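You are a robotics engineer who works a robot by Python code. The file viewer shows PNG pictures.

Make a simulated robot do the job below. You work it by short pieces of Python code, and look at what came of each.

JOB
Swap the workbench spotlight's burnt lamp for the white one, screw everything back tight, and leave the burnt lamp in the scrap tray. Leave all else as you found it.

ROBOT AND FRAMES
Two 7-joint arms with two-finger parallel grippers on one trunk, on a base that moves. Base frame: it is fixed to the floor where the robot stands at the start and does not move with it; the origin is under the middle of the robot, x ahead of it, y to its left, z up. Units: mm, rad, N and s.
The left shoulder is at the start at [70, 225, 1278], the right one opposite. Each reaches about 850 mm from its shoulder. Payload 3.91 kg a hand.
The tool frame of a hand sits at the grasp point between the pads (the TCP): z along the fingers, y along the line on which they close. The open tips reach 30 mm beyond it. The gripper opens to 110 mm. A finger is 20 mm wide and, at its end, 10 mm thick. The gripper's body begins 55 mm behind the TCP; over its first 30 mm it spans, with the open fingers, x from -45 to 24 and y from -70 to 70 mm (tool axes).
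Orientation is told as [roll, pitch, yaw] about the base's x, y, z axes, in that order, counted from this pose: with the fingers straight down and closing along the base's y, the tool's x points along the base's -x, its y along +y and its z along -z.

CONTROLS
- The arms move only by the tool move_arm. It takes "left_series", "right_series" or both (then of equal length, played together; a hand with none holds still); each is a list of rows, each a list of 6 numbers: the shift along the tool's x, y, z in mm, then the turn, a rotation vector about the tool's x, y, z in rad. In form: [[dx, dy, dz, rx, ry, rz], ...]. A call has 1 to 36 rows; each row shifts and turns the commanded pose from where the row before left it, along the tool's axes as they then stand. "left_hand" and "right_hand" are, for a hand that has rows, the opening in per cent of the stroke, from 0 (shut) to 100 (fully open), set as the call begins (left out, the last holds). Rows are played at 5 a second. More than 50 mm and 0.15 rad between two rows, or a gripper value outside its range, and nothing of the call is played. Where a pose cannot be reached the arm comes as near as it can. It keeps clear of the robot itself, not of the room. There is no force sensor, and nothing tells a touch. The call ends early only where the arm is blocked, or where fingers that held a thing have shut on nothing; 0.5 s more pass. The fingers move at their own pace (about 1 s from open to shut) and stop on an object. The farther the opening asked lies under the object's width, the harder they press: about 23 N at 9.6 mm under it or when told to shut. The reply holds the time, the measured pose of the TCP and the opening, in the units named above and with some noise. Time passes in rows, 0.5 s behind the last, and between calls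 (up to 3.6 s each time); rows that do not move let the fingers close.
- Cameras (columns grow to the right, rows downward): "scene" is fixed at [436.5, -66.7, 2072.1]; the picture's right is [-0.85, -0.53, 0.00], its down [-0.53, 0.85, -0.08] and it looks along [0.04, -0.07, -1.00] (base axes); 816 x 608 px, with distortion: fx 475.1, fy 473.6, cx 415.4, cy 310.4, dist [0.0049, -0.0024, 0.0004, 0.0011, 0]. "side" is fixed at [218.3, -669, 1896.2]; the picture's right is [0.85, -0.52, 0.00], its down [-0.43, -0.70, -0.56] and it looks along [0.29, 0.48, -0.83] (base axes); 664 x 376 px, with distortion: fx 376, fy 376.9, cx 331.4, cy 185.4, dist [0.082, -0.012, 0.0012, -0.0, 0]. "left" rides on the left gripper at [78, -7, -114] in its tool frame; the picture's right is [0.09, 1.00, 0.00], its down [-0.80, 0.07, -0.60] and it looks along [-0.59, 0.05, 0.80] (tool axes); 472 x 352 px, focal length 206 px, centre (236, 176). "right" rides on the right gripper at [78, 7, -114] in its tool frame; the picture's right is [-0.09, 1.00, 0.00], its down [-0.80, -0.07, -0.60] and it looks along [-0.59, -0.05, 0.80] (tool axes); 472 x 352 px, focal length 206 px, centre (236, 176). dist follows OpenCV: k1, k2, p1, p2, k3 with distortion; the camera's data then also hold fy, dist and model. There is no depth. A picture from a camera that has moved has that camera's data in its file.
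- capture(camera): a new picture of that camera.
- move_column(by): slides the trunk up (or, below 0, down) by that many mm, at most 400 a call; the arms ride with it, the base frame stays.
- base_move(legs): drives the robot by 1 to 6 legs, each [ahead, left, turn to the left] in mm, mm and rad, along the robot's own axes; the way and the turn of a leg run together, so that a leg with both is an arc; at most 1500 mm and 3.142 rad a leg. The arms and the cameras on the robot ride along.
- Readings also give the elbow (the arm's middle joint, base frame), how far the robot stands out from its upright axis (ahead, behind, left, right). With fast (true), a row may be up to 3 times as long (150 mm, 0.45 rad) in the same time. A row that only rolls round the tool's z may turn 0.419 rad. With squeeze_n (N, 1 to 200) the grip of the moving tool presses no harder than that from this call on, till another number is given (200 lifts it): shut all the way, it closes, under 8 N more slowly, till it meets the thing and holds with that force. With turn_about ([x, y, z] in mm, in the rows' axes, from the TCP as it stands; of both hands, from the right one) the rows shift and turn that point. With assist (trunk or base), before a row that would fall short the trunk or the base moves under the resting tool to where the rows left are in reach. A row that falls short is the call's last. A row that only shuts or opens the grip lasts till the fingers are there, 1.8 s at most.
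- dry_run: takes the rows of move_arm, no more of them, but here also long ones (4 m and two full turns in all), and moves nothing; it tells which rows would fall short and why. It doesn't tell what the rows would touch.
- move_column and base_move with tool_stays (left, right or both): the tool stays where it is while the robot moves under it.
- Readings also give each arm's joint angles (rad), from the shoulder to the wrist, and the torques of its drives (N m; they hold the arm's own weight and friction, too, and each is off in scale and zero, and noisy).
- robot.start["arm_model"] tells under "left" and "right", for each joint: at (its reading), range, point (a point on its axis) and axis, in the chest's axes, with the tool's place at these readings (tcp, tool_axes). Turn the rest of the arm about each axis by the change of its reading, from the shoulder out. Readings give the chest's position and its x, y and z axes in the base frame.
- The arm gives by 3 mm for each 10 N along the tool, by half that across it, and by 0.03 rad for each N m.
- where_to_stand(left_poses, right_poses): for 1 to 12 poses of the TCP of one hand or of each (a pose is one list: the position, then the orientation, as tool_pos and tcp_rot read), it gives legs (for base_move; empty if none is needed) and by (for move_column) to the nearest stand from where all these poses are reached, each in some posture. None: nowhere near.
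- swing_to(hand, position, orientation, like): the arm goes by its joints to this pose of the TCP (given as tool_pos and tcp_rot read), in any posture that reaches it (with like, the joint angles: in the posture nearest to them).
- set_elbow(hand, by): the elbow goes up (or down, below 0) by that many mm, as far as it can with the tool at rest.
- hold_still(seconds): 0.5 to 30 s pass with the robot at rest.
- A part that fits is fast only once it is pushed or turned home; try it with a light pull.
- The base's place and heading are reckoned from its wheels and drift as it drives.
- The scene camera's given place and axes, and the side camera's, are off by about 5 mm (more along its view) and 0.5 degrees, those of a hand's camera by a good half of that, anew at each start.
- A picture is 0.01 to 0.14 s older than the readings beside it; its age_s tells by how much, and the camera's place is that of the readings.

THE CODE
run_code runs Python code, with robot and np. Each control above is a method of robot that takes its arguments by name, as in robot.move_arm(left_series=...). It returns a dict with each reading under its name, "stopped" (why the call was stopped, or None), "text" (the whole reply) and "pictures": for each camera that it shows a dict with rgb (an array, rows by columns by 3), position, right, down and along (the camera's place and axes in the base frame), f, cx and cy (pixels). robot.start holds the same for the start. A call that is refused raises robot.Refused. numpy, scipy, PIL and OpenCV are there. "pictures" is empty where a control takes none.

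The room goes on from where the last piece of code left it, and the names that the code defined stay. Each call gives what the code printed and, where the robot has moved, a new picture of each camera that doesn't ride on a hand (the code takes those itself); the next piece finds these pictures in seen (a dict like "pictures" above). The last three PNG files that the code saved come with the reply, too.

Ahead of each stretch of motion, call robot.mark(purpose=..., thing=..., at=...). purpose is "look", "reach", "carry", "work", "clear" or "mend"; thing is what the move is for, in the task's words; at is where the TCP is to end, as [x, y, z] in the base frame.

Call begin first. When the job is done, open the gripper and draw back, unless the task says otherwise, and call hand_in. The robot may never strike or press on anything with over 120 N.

Request:
begin()

```text
The code runs in /workdir/runs/start0.
clock: 0.0
left_tool_pos: [363.8, 306.7, 1184.3]
left_tcp_rot: [-0.001, 0.002, 0.001]
left_finger_gap: 110.1
left_joint angles: [-0.079, 2.243, 0.414, 2.201, -1.346, 0.698, 2.457]
left_joint torques: [7.91, 7.99, 5.73, -5.44, -0.03, 0.0, 0.0]
left_elbow: [102.6, 456.7, 1468.6]
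right_tool_pos: [376.3, 5.4, 1141.4]
right_tcp_rot: [-0.002, 0.002, 0.0]
right_finger_gap: 110.1
right_joint angles: [2.244, 0.248, -1.815, 1.946, -1.257, 0.578, -3.002]
right_joint torques: [14.18, 3.65, 6.66, -3.85, -0.04, 0.22, 0.0]
right_elbow: [302.0, -280.1, 1458.2]
trunk travel left (down, up): [-773.0, 167.0]
robot x, y, heading: [0.1, 1.5, 0.003]
stands out: [421.0, 265.0, 538.0, 340.0]
chest position: [4.2, 3.2, 1277.4]
chest axes: [[1.0, 0.0, -0.0032], [0.0, 1.0, -0.0014], [0.0032, 0.0014, 1.0]]
at 0 s; pictures: scene, side
```

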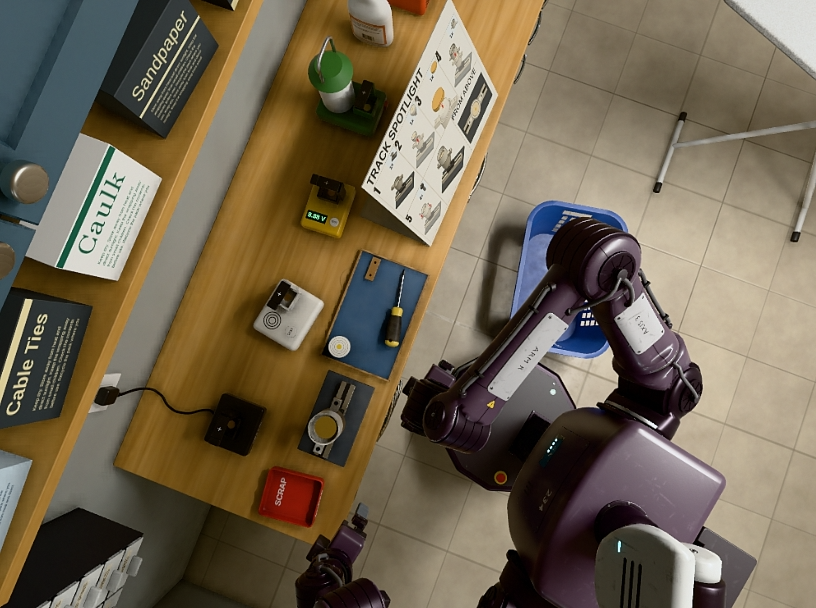

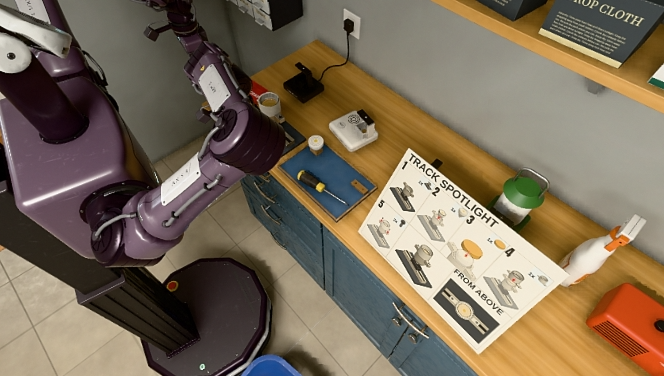

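```python
from PIL import Image
import cv2
print(robot.start.keys())
P=robot.start['pictures']
for k,v in P.items():
    print(k,{a:b for a,b in v.items() if a!='rgb'})
def crop(img,box,s,name,rot=0):
    im=Image.fromarray(img).crop(box); im=im.resize((int(im.width*s),int(im.height*s)),Image.LANCZOS)
    if rot: im=im.rotate(rot,expand=True,resample=Image.BICUBIC)
    im.save(name)
crop(P['scene']['rgb'],(340,0,520,260),5,'a.png',rot=-58)
crop(P['side']['rgb'],(345,135,575,365),5,'b.png',rot=30)
crop(P['scene']['rgb'],(190,230,450,550),4,'c.png')
print(robot.start['arm_model'])
```

```text
dict_keys(['stopped', 'text', 'clock', 'left_tool_pos', 'left_tcp_rot', 'left_finger_gap', 'left_joint angles', 'left_joint torques', 'left_elbow', 'right_tool_pos', 'right_tcp_rot', 'right_finger_gap', 'right_joint angles', 'right_joint torques', 'right_elbow', 'trunk travel left (down, up)', 'robot x, y, heading', 'stands out', 'chest position', 'chest axes', 'pictures', 'arm_model'])
scene {'position': array([ 436.5,  -66.7, 2072.1]), 'right': array([-0.8488, -0.5287,  0.    ]), 'down': array([-0.5271,  0.8463, -0.0774]), 'along': array([ 0.0409, -0.0657, -0.997 ]), 'f': 475.1, 'cx': 415.4, 'cy': 310.4, 'fy': 473.6, 'dist': array([ 0.0049, -0.0024,  0.0004,  0.0011,  0.    ]), 'model': 'radial', 'age_s': 0.09}
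right {'position': array([ 297.7,   13. , 1255. ]), 'right': array([ 8.87e-02,  9.96e-01, -9.00e-04]), 'down': array([ 0.8011, -0.0708,  0.5942]), 'along': array([ 0.5918, -0.0535, -0.8043]), 'f': 206.2, 'cx': 236.0, 'cy': 176.0, 'age_s': 0.093}
left {'position': array([ 286. ,  301.1, 1298. ]), 'right': array([-0.0884,  0.9961, -0.0013]), 'down': array([0.8013, 0.0719, 0.594 ]), 'along': array([ 0.5918,  0.0516, -0.8044]), 'f': 206.2, 'cx': 236.0, 'cy': 176.0, 'age_s': 0.114}
side {'position': array([ 218.3, -669. , 1896.2]), 'right': array([ 0.8524, -0.5229,  0.    ]), 'down': array([-0.4323, -0.7048, -0.5624]), 'along': array([ 0.2941,  0.4794, -0.8269]), 'f': 376.0, 'cx': 331.4, 'cy': 185.4, 'fy': 376.9, 'dist': array([ 0.082 , -0.012 ,  0.0012, -0.    ,  0.    ]), 'model': 'radial', 'age_s': 0.12}
{'left': {'at': [-0.07819, 2.24257, 0.41452, 2.20173, -1.34513, 0.69796, 2.45707], 'range': [[-1.15192, 2.96706], [-0.40143, 2.56563], [-2.56563, 2.56563], [0.03491, 2.51327], [-1.46608, 1.46608], [-2.00713, 2.00713], [-3.00197, 3.00197]], 'point': [[65.9, 153.2, 0.6], [65.9, 223.2, 0.7], [70.1, 293.6, 56.7], [98.6, 452.8, 192.1], [318.1, 273.3, 157.0], [355.7, 303.8, 99.8], [356.0, 303.9, 44.8]], 'axis': [[0.0, -1.0, -0.0014], [0.9972, 0.0001, -0.075], [-0.0467, -0.7819, -0.6217], [0.3478, 0.5707, -0.7439], [-0.5901, -0.4833, -0.6467], [-0.6323, 0.7747, -0.002], [-0.0054, -0.0018, 1.0]], 'slides': [False, False, False, False, False, False, False], 'tcp': [356.8, 304.2, -90.2], 'tool_axes': [[-1.0, 0.0, -0.0054], [0.0, 1.0, 0.0018], [0.0054, 0.0018, -1.0]]}, 'right': {'at': [2.24449, 0.24766, -1.81479, 1.94552, -1.25594, 0.5777, -3.00214], 'range': [[-1.15192, 2.96706], [-0.40143, 2.56563], [-2.56563, 2.56563], [0.03491, 2.51327], [-1.46608, 1.46608], [-2.00713, 2.00713],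 [-3.00197, 3.00197]], 'point': [[65.9, -156.8, 0.2], [65.9, -226.8, 0.1], [133.9, -248.9, 54.7], [299.3, -281.7, 181.4], [326.4, -4.2, 119.0], [367.3, 1.6, 56.4], [367.6, 1.6, 1.4]], 'axis': [[0.0, -1.0, -0.0014], [0.6264, 0.0011, -0.7795], [0.7557, -0.246, 0.6069], [-0.5617, 0.2332, 0.7938], [0.8266, 0.1154, 0.5509], [-0.1389, 0.9903, 0.0009], [0.0055, 0.0017, -1.0]], 'slides': [False, False, False, False, False, False, False], 'tcp': [368.3, 1.9, -133.6], 'tool_axes': [[-1.0, 0.0001, -0.0055], [0.0, 1.0, 0.0017], [0.0055, 0.0017, -1.0]]}}
at 0 s; pictures: a.png, b.png, c.png
```

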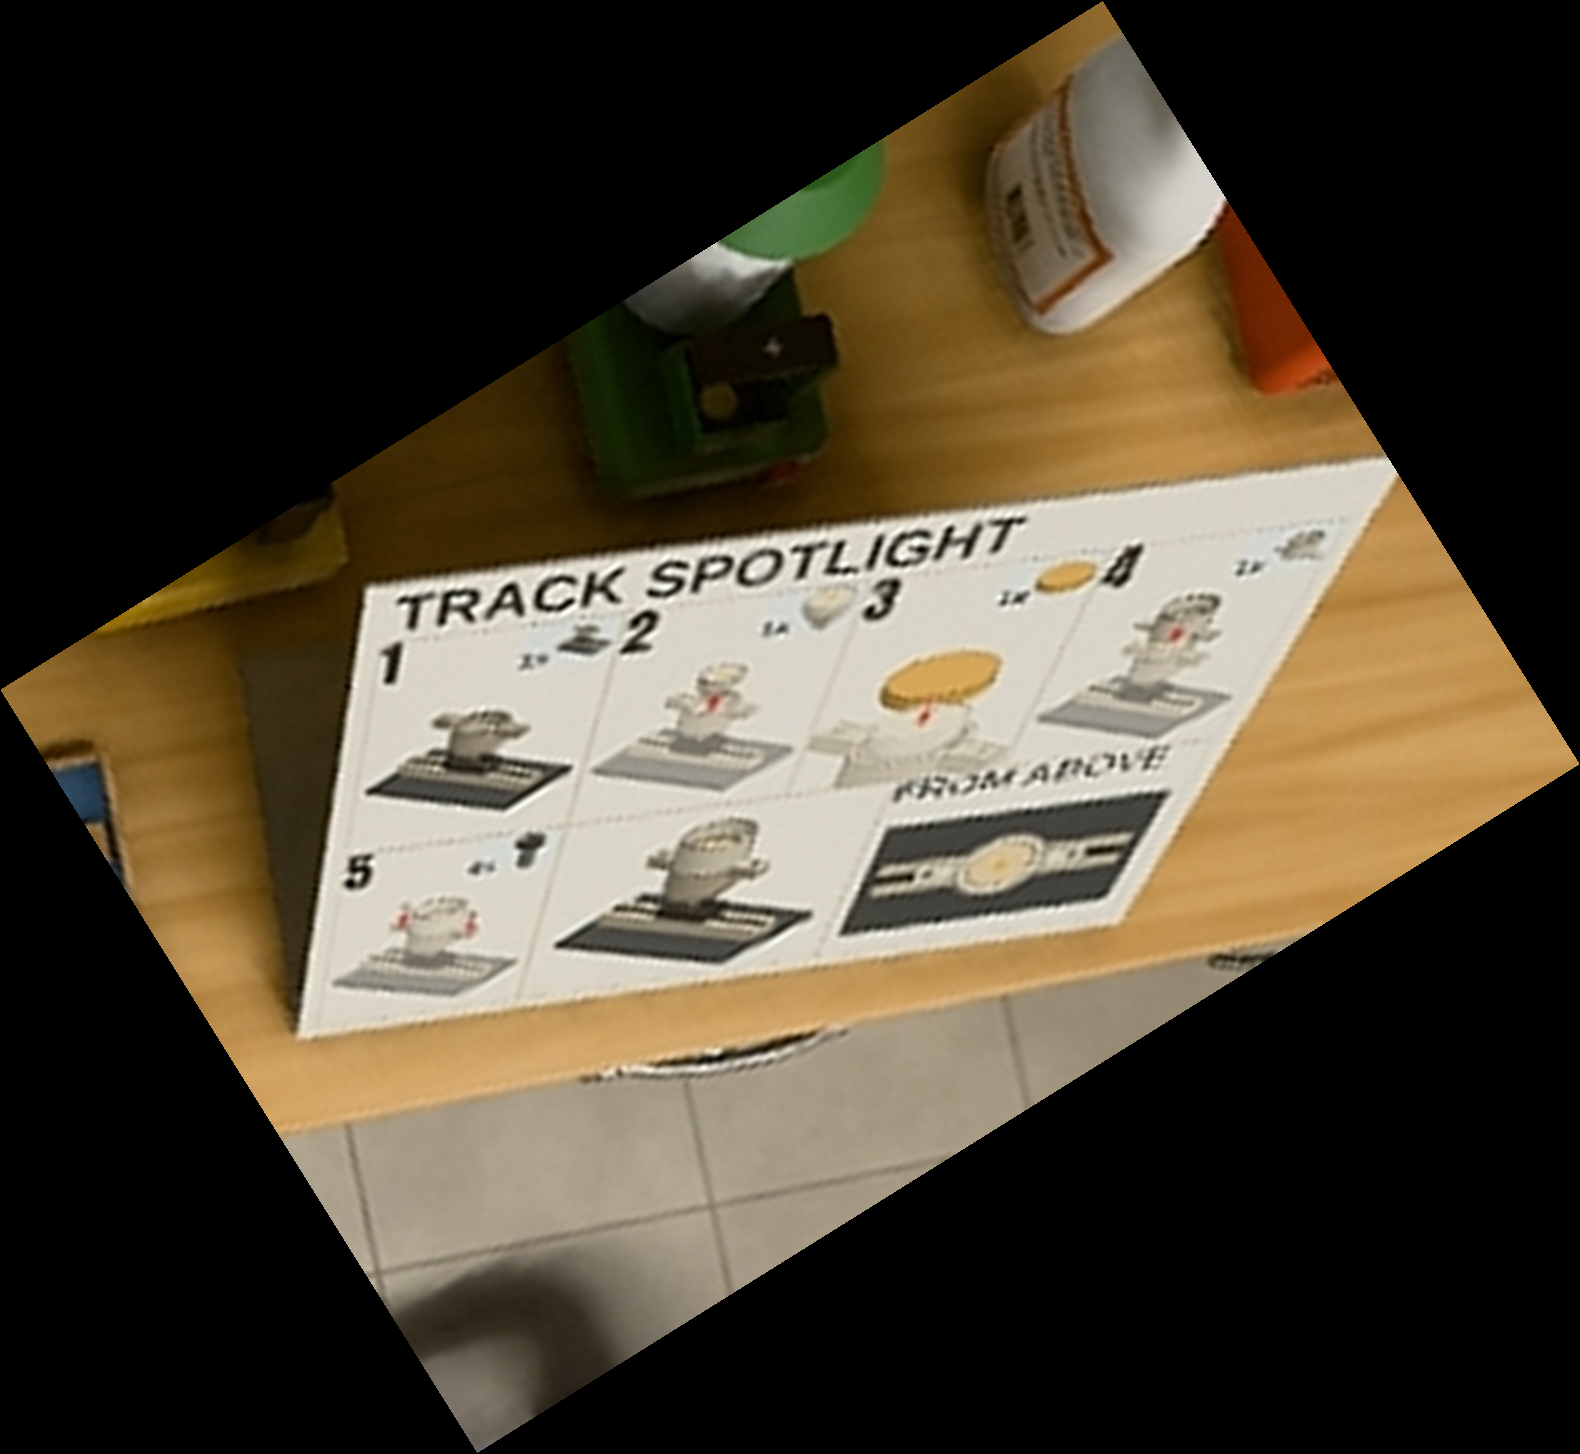

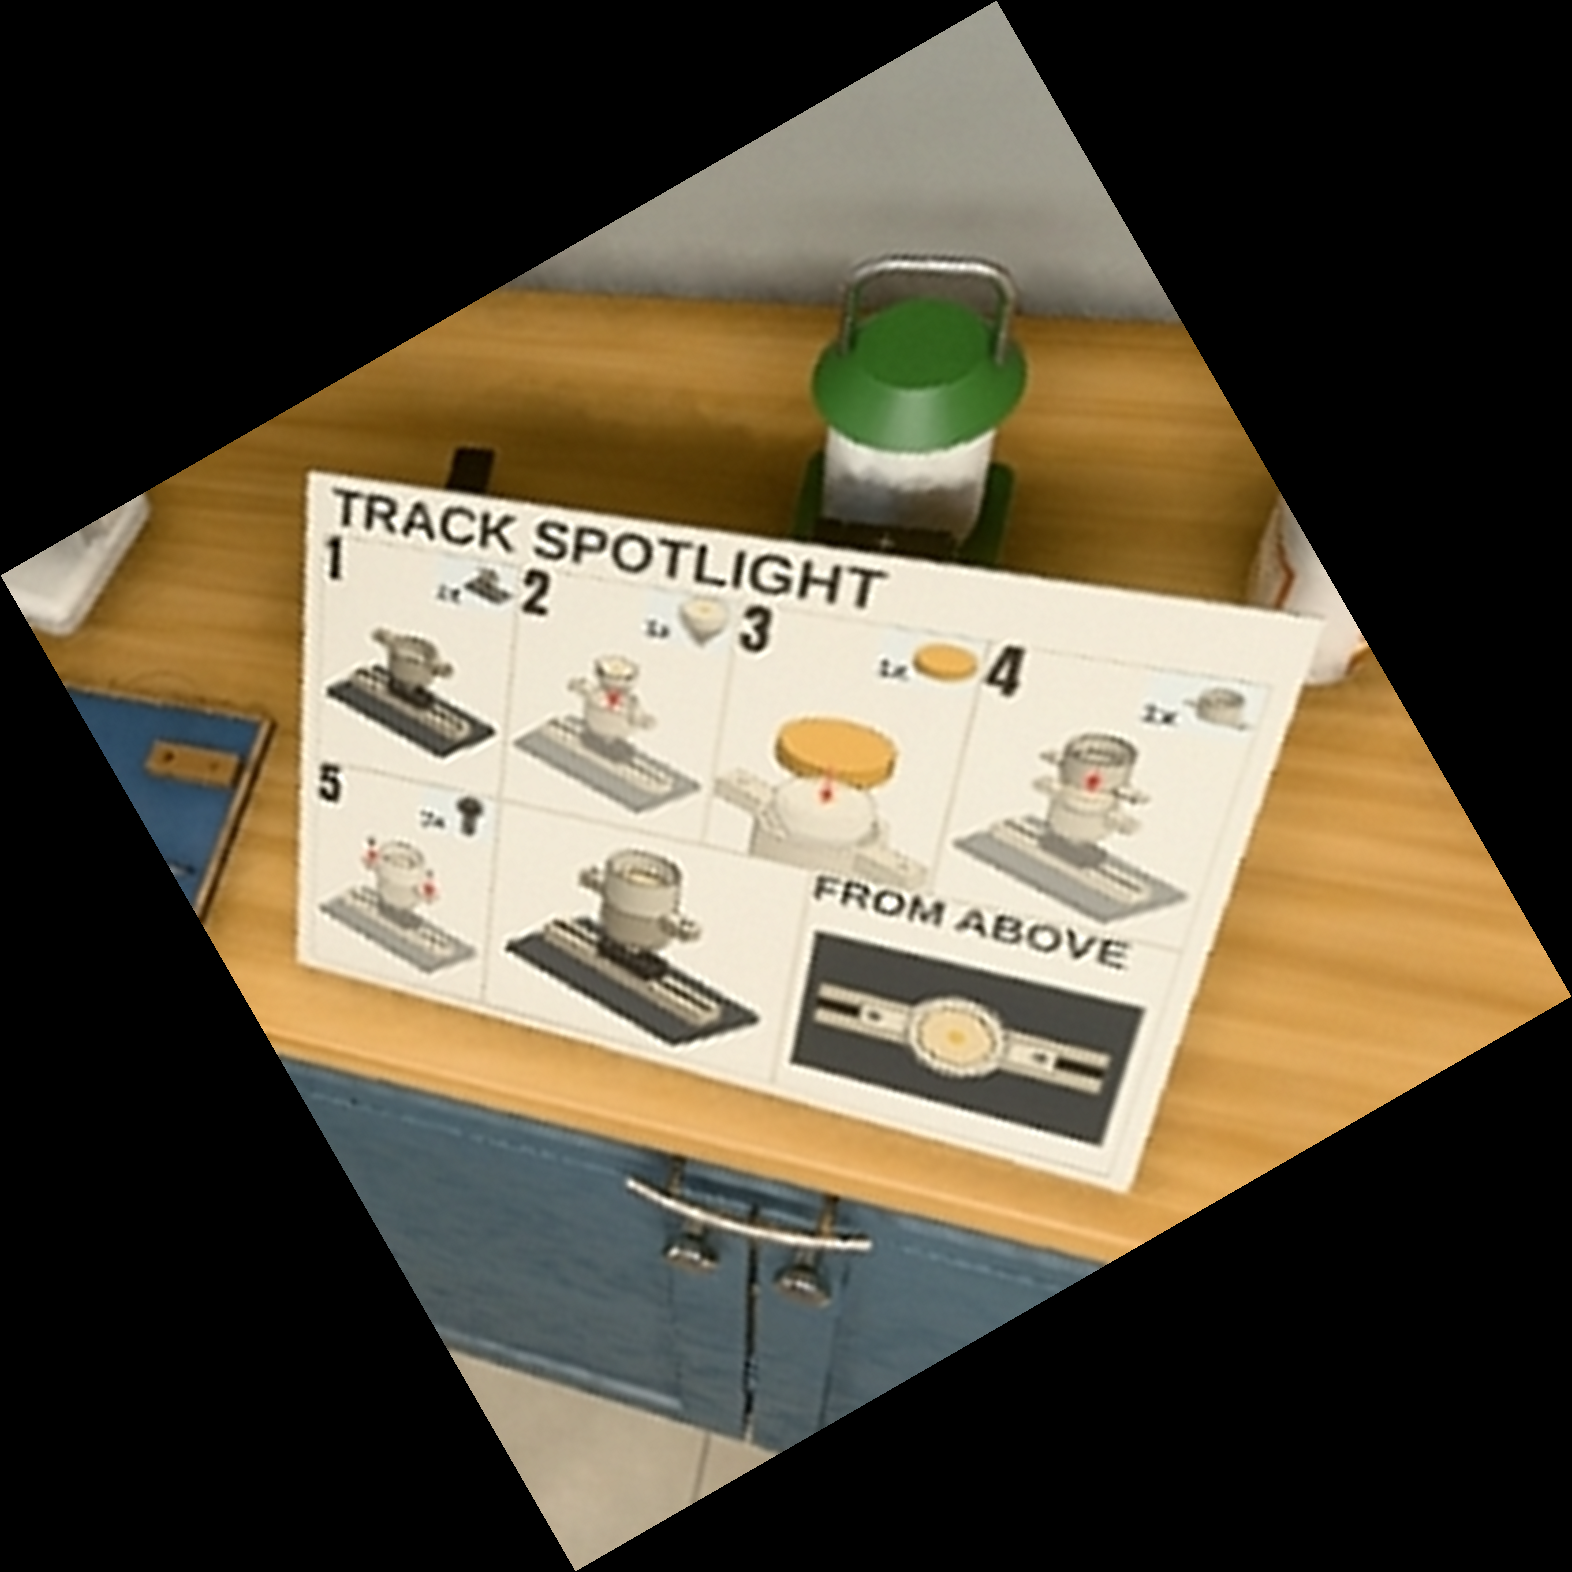

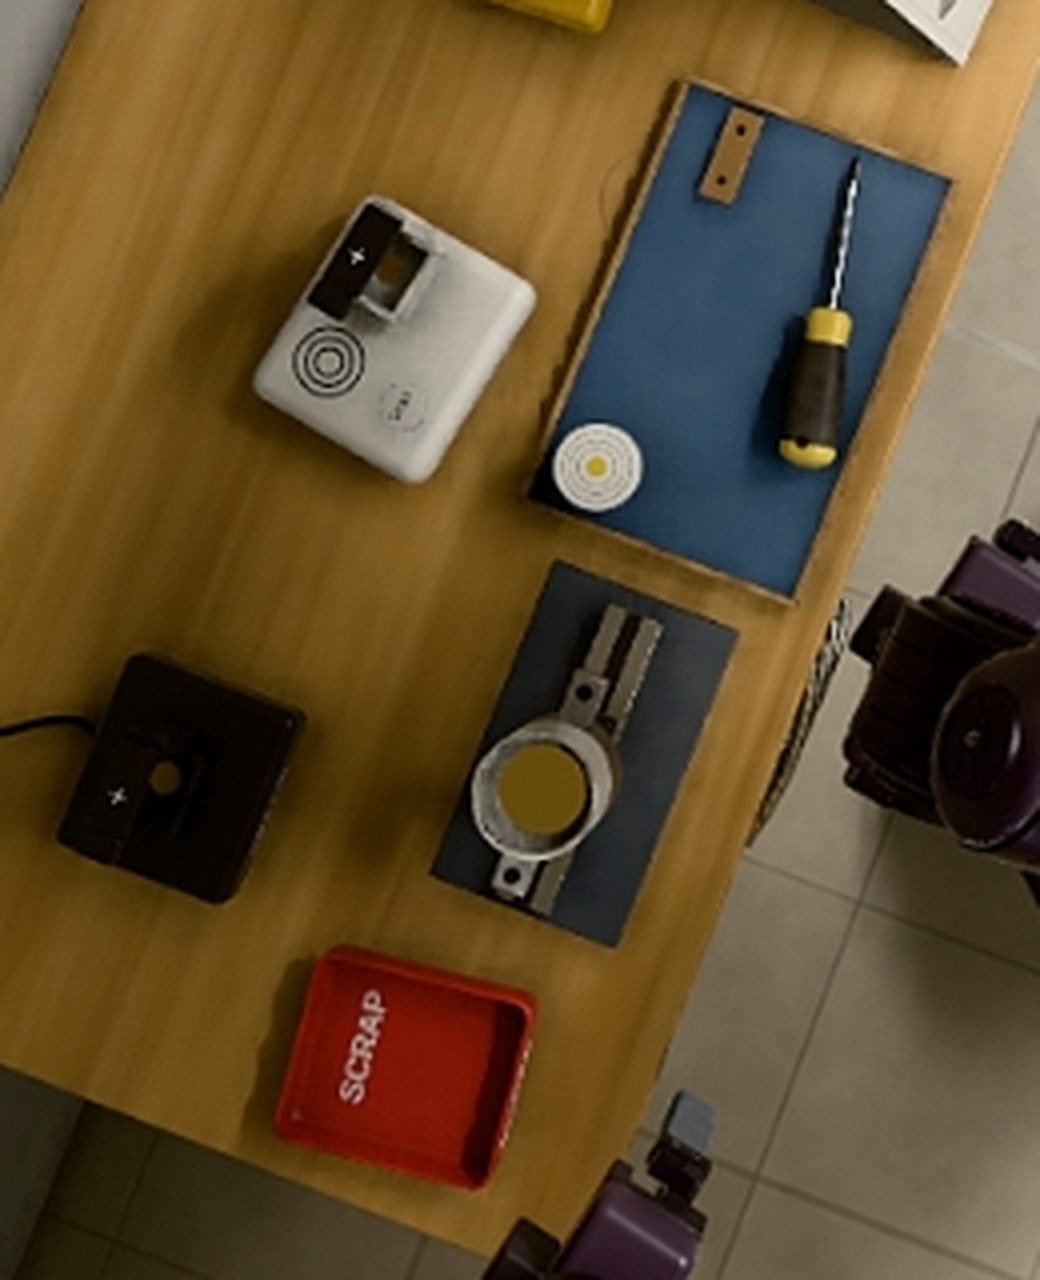

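```python
def cap(cam,n=1):
    ims=[]
    for i in range(n):
        r=robot.capture(camera=cam); p=r['pictures'][cam]; ims.append(p['rgb'].astype(np.float32))
    p=dict(p); p['rgb']=np.clip(np.mean(ims,0)+.5,0,255).astype(np.uint8); p['r']={k:v for k,v in r.items() if k!='pictures'}
    return p
S0=cap('scene',4); D0=cap('side',4); L0=cap('left',3); R0=cap('right',3)
print(R0['r']['text'])
crop(D0['rgb'],(235,60,395,230),7,'a.png')
crop(L0['rgb'],(0,0,472,352),3,'b.png')
crop(R0['rgb'],(0,0,472,352),3,'c.png')
```

```text
taken
at 0 s; pictures: a.png, b.png, c.png
```

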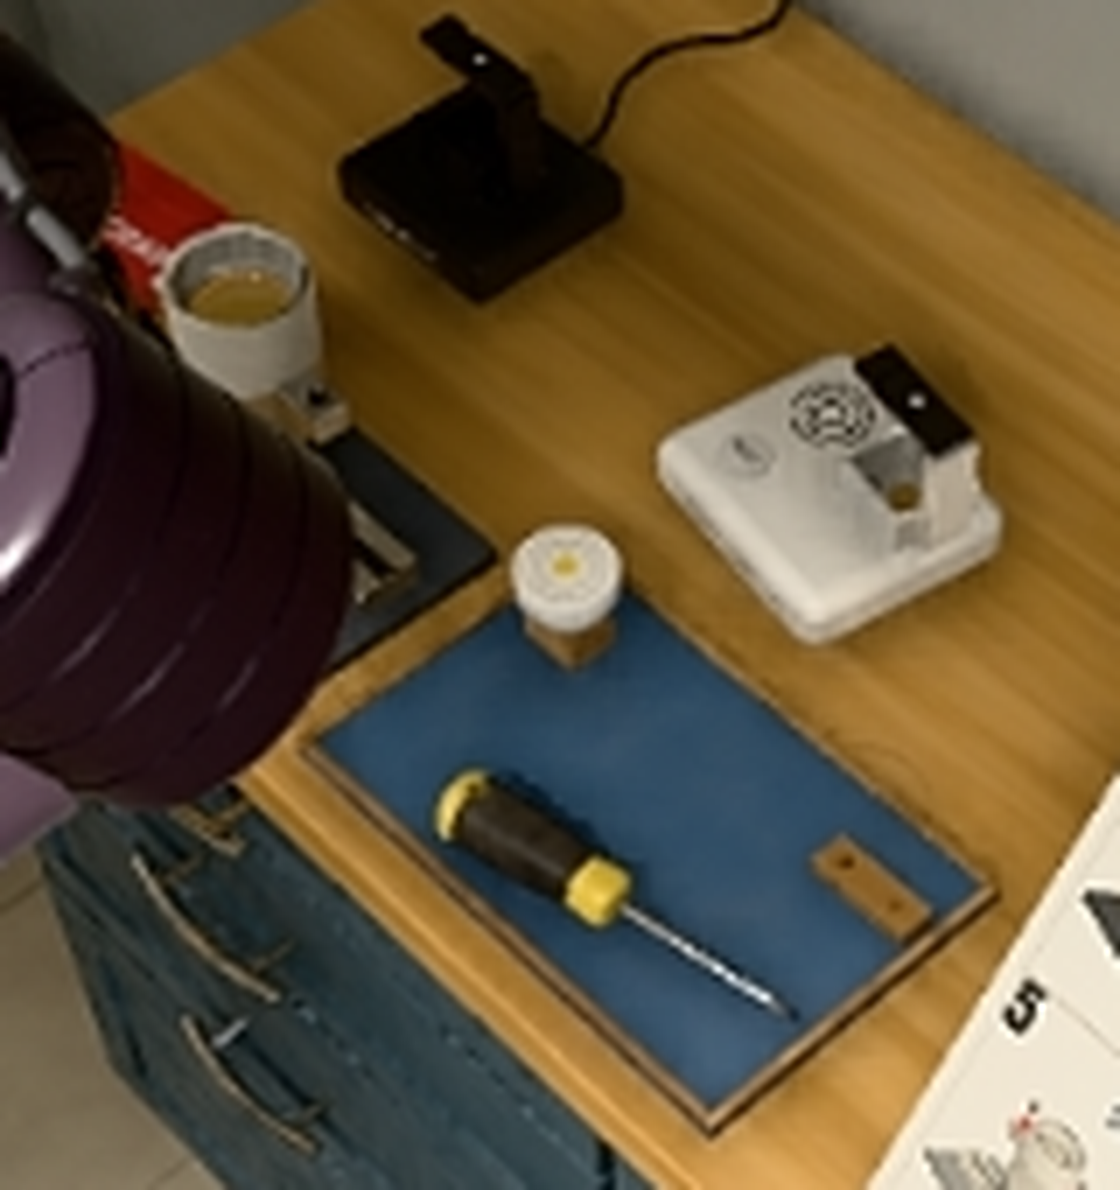

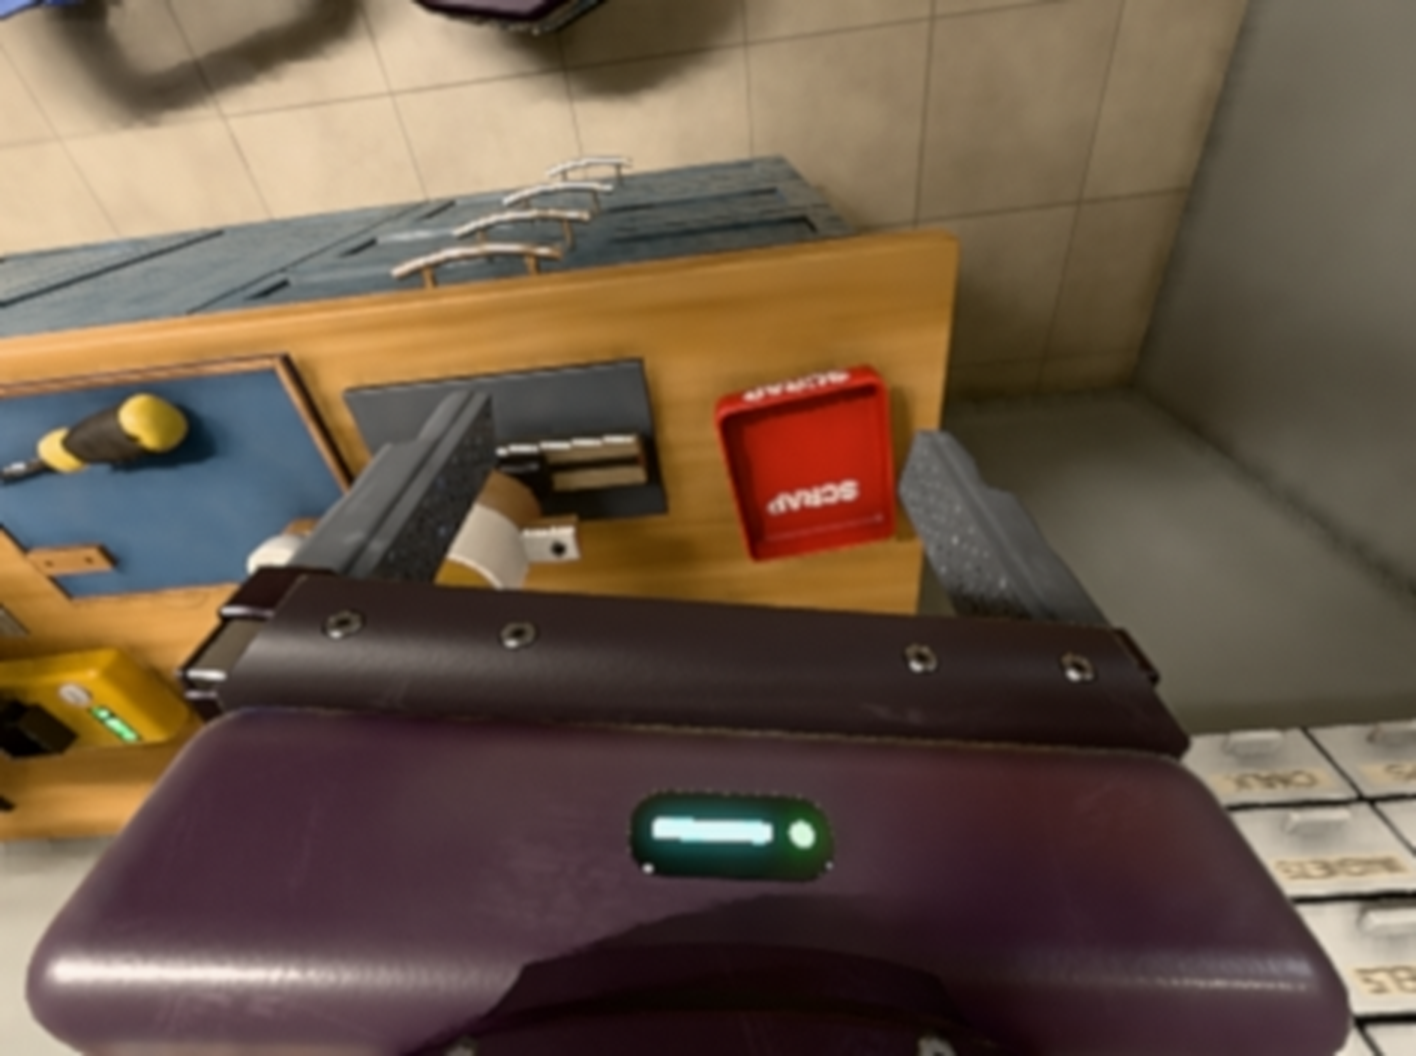

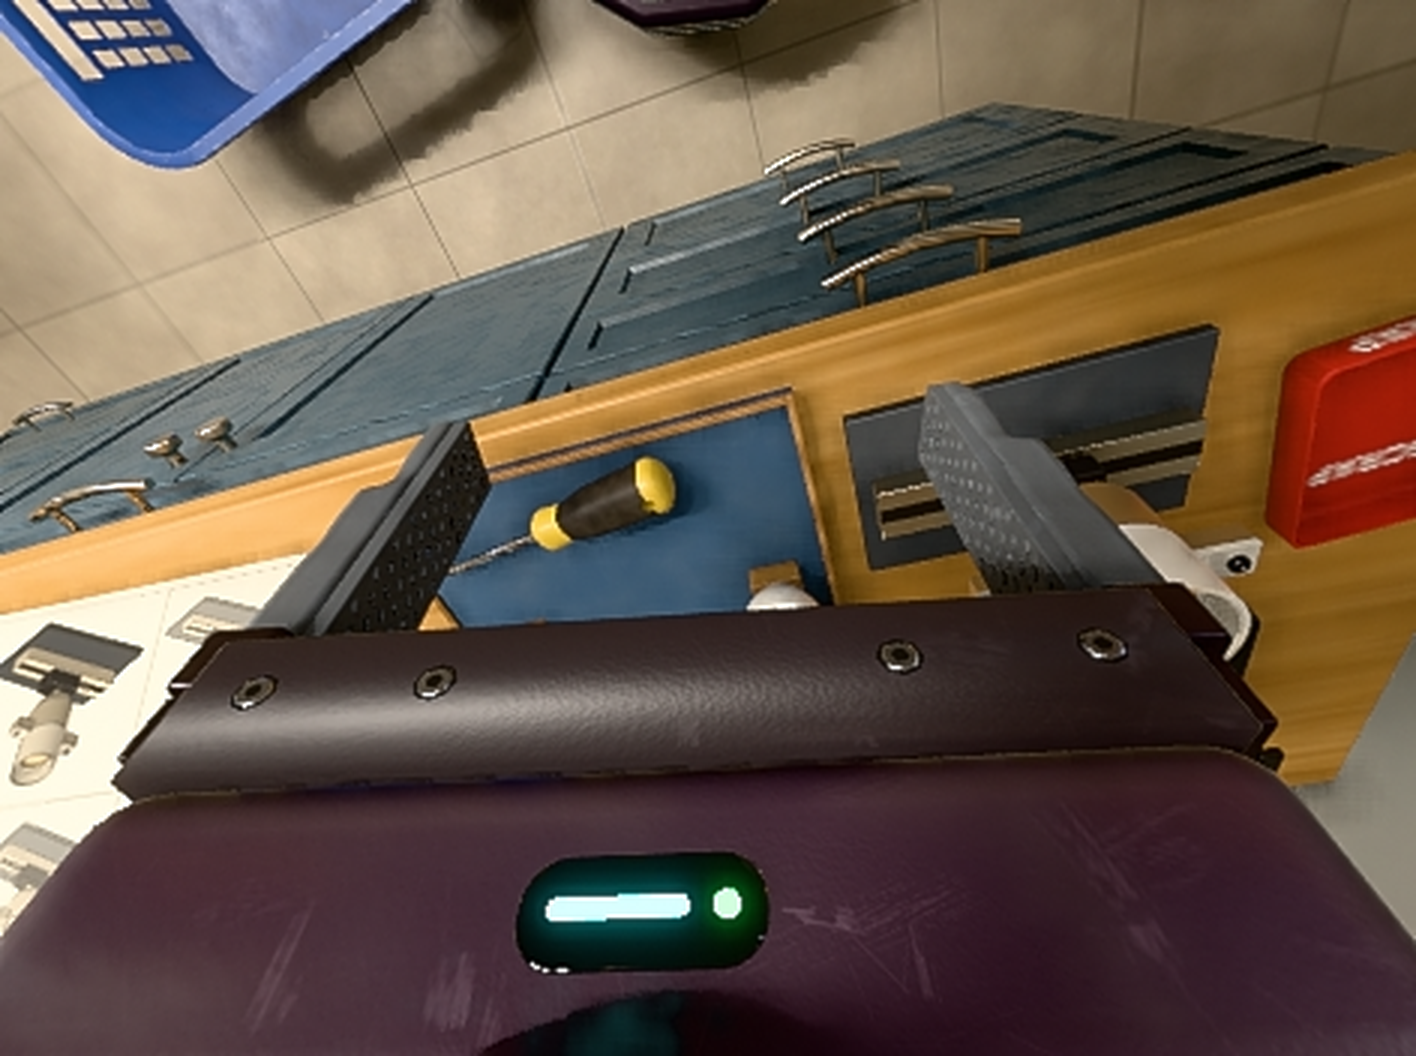

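```python
from scipy.spatial.transform import Rotation as Rot
from scipy.optimize import least_squares
from PIL import ImageDraw
np.set_printoptions(precision=3,suppress=True,linewidth=160)
def camR(p):
    M=np.array([p['right'],p['down'],p['along']],float); U,s,Vt=np.linalg.svd(M); return U@Vt
def camK(p): return np.array([[p['f'],0,p['cx']],[0,p.get('fy',p['f']),p['cy']],[0,0,1.]])
def camD(p): return np.array(p.get('dist',np.zeros(5)),float)
def ray(p,uv):
    n=cv2.undistortPoints(np.array([[uv]],float),camK(p),camD(p))[0,0]
    d=camR(p).T@np.array([n[0],n[1],1]); return np.array(p['position'],float),d/np.linalg.norm(d)
def proj(p,X):
    X=np.atleast_2d(np.array(X,float)); c=(X-np.array(p['position']))@camR(p).T
    return cv2.projectPoints(c,np.zeros(3),np.zeros(3),camK(p),camD(p))[0][:,0]
def atz(p,uv,z):
    o,d=ray(p,uv); return o+d*(z-o[2])/d[2]
def tri(obs):
    A=np.zeros((3,3));b=np.zeros(3)
    for p,uv in obs:
        o,d=ray(p,uv); M=np.eye(3)-np.outer(d,d); A+=M;b+=M@o
    X=np.linalg.solve(A,b); return X,[ (proj(p,X)[0]-uv).round(1) for p,uv in obs]
def zoom(p,box,s,name=None,pts=None,step=10,gamma=1.0,lines=None):
    img=p['rgb'] if isinstance(p,dict) else p
    if gamma!=1: img=(255*(img/255.)**gamma).astype(np.uint8)
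    im=Image.fromarray(img).crop(box); im=im.resize((int(im.width*s),int(im.height*s)),Image.BICUBIC)
    d=ImageDraw.Draw(im)
    f=lambda u,v:((u-box[0]+.5)*s,(v-box[1]+.5)*s)
    for u in range((box[0]//step+1)*step,box[2],step):
        x,_=f(u,0); d.line([(x,0),(x,8)],fill=(0,255,255)); d.text((x+2,8),str(u),fill=(0,255,255))
    for v in range((box[1]//step+1)*step,box[3],step):
        _,y=f(0,v); d.line([(0,y),(8,y)],fill=(0,255,255)); d.text((10,y-5),str(v),fill=(0,255,255))
    if pts is not None:
        for u,v in pts:
            x,y=f(u,v); d.ellipse([x-2,y-2,x+2,y+2],fill=(255,0,255))
    if lines is not None:
        for L in lines: d.line([f(u,v) for u,v in L],fill=(0,255,0))
    if name: im.save(name)
    return im
def unz(box,s,x,y): return (box[0]+x/s-.5,box[1]+y/s-.5)
sb=(190,230);db=(235,60)
s_=lambda x,y:(S0,unz(sb,4,x,y)); d_=lambda x,y:(D0,unz(db,7,x,y)); l_=lambda x,y:(L0,unz((0,0),3,x,y)); r_=lambda x,y:(R0,unz((0,0),3,x,y))
print('lamp',tri([s_(597,467),d_(566,566)]))
print('hole1',tri([s_(721,180),d_(846,861),l_(90,559)]))
print('hole2',tri([s_(741,130),d_(895,905),l_(48,563)]))
print('tip',tri([s_(857,158),d_(798,1018)]))
print('screwA',tri([s_(584,692),d_(319,399)]))
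print('screwB',tri([s_(512,876),l_(559,548),r_(1239,565)]))
print('ring top',tri([s_(541,790),d_(237,274)]))
print('mat c1',tri([s_(797,603),d_(298,745),l_(285,354),r_(793,390)]))
print('mat c2',tri([s_(957,178),d_(711,1125)]))
print('mat c3',tri([s_(684,77),d_(998,885)]))
print('plate c',tri([s_(616,946),l_(641,361),r_(1217,327)]))
print('plate c',tri([s_(739,631),l_(346,391),r_(845,418)]))
print('plate c',tri([s_(556,561),d_(497,549),r_(872,570)]))
print('plate c',tri([s_(431,874),l_(667,512)]))
zoom(S0,(290,360,385,475),12,'a.png')
zoom(S0,(320,240,435,385),9,'b.png')
```

```text
lamp (array([583.976,  22.946, 998.812]), [array([0.1, 0.1]), array([ 0.1, -0. ])])
hole1 (array([ 625.485, -148.609,  935.267]), [array([-2.9,  2.5]), array([0.3, 2.1]), array([-3.2,  0.8])])
hole2 (array([ 630.726, -180.394,  937.143]), [array([-2.7,  2.7]), array([0.5, 2.1]), array([-3.3,  0.8])])
tip (array([ 558.199, -209.44 ,  957.907]), [array([-0.1, -0.1]), array([-0.1,  0. ])])
screwA (array([ 518.203,  122.788, 1051.276]), [array([0.1, 0.1]), array([ 0.1, -0. ])])
screwB (array([ 499.551,  234.615, 1035.077]), [array([-1.5,  2.7]), array([-2.1,  0.1]), array([-3.4, -0.7])])
ring top (array([ 506.92 ,  167.807, 1093.603]), [array([0., 0.]), array([ 0., -0.])])
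mat c1 (array([450.106,  44.774, 923.389]), [array([-2.8,  3.4]), array([-0.1,  2. ]), array([-2.7, -0.1]), array([-1.4,  1.7])])
mat c2 (array([ 501.937, -231.233,  953.349]), [array([-0.1, -0.2]), array([-0.2,  0. ])])
mat c3 (array([ 671.195, -196.479,  953.401]), [array([0.2, 0.3]), array([ 0.2, -0.1])])
plate c (array([431.737, 267.643, 926.25 ]), [array([-1.3,  2.7]), array([-1.8, -1.1]), array([-3.1,  1.3])])
plate c (array([472.193,  74.551, 915.358]), [array([-2.4,  1.8]), array([-1.5, -1.7]), array([-2.6,  0.5])])
plate c (array([582.904,  94.708, 934.409]), [array([-1.2,  2.5]), array([-0.4,  1.4]), array([-1.9,  2.2])])
plate c (array([550.326, 289.435, 917.326]), [array([-1.3,  0.8]), array([-1.2, -0.9])])
at 0 s; pictures: a.png, b.png
```

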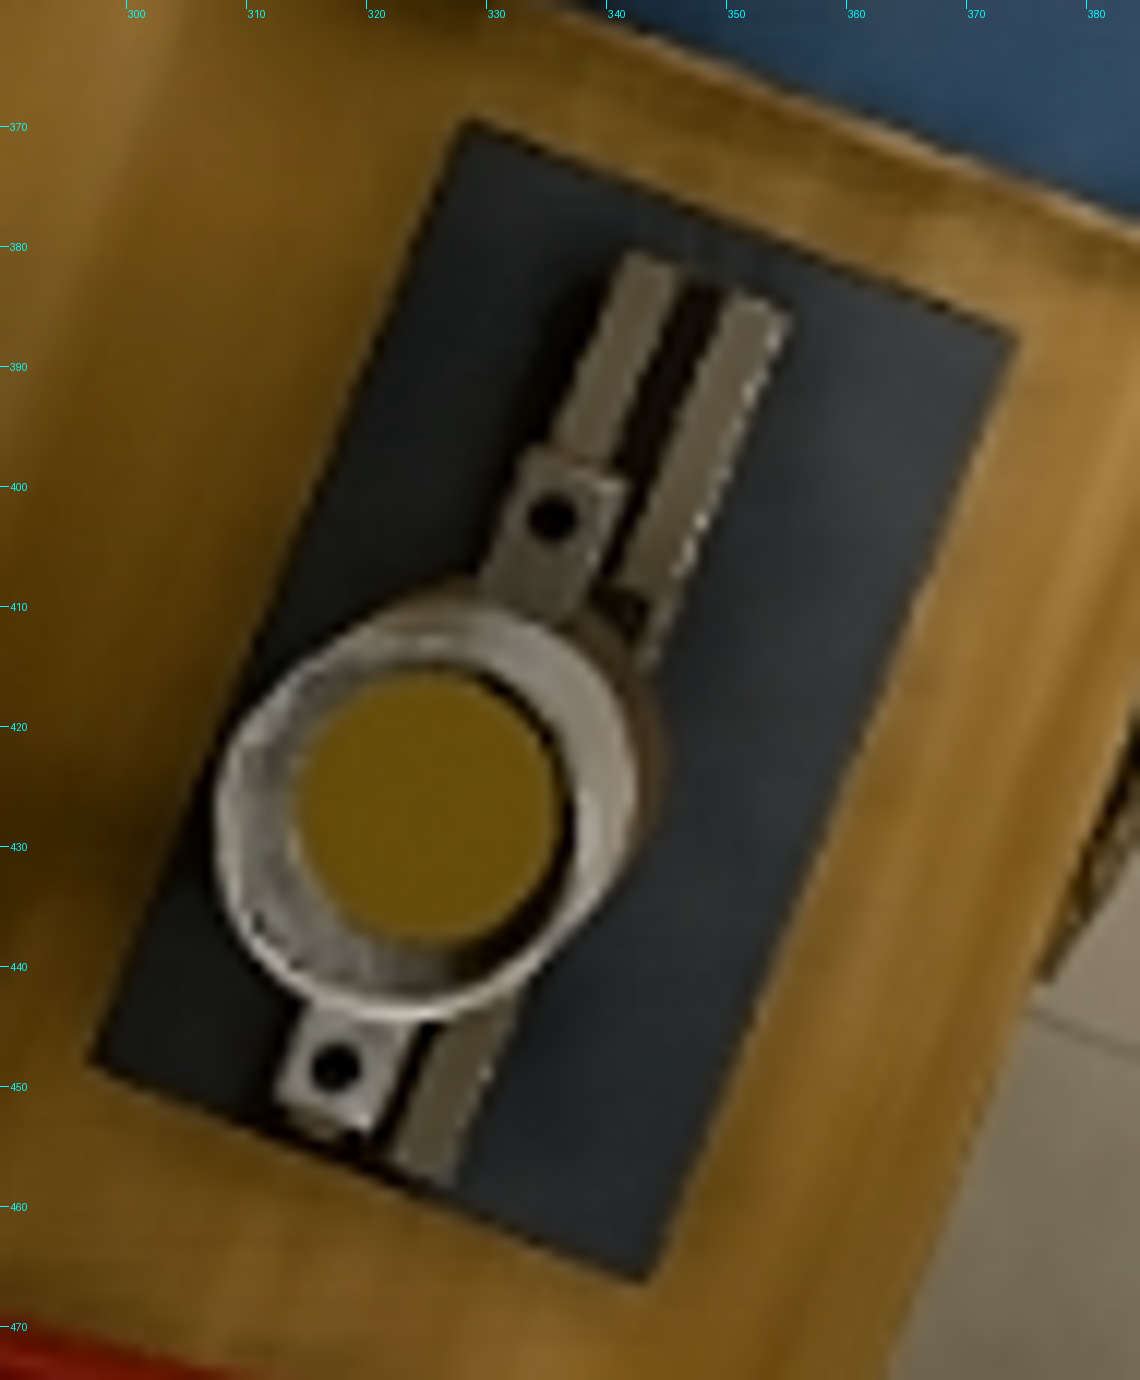

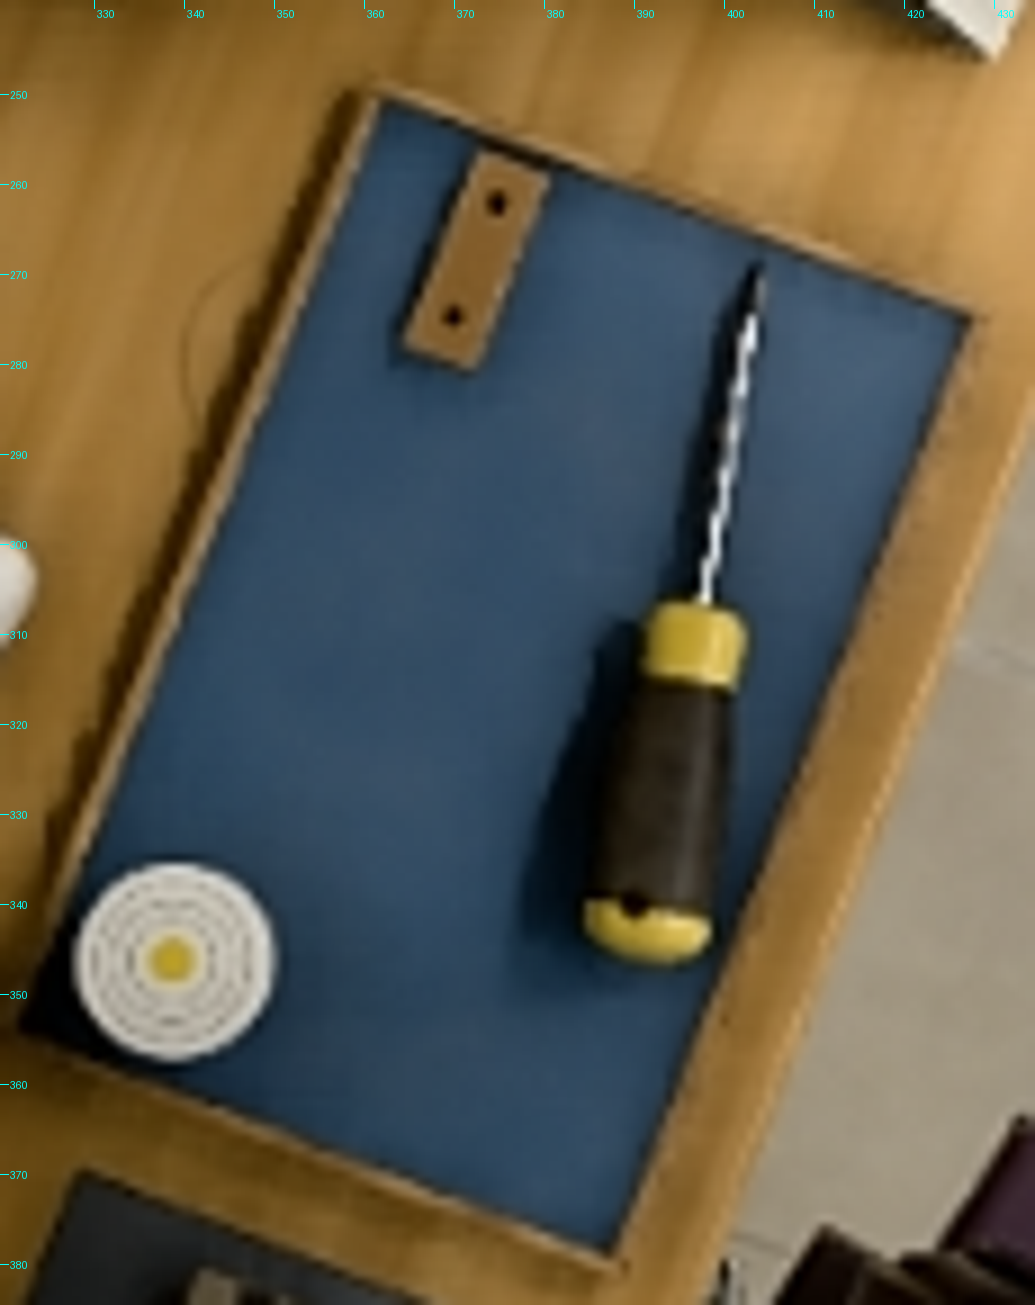

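```python
print(R0['r'])
for i in range(4):
    r=robot.capture(camera='right'); p=r['pictures']['right']; print(p['position'],p['along'],p['age_s'],p['rgb'].astype(float).mean())
import inspect
print([m for m in dir(robot) if not m.startswith('_')])
for rp,lp in [([[500,234,1195,0,0,3.14],[518,122,1195,0,0,3.14],[630,-180,1100,0,0,3.14]],[[500,-70,945,0,0,-1.16],[584,23,980,0,0,-1.5],[570,-60,950,0,0,-1.5],[470,350,970,0,0,-1.5]]),
              ([[500,-70,945,0,0,-1.16],[584,23,980,0,0,-1.5],[570,-60,950,0,0,-1.5],[470,350,970,0,0,-1.5]],[[500,234,1195,0,0,3.14],[518,122,1195,0,0,3.14],[630,-180,1100,0,0,3.14]])]:
    r=robot.where_to_stand(left_poses=lp,right_poses=rp); print(r['text'])
zoom(D0,(380,165,520,300),10,'a.png',step=1000)
zoom(R0,(380,165,440,215),16,'b.png')
zoom(R0,(140,140,240,210),12,'c.png')
```

```text
{'stopped': None, 'text': 'taken', 'taken': ''}
[ 297.7   13.  1255. ] [ 0.592 -0.053 -0.804] 0.093 74.69644404853621
[ 297.7   13.  1255. ] [ 0.592 -0.053 -0.804] 0.093 87.88307131163329
[ 297.7   13.  1255. ] [ 0.592 -0.053 -0.804] 0.093 79.01085002568054
[ 297.7   13.  1255. ] [ 0.592 -0.053 -0.804] 0.093 74.76461583525938
['Refused', 'start']
legs: None
by: None
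legs: None
by: None
at 0 s; pictures: scene, side, a.png, b.png, c.png
```

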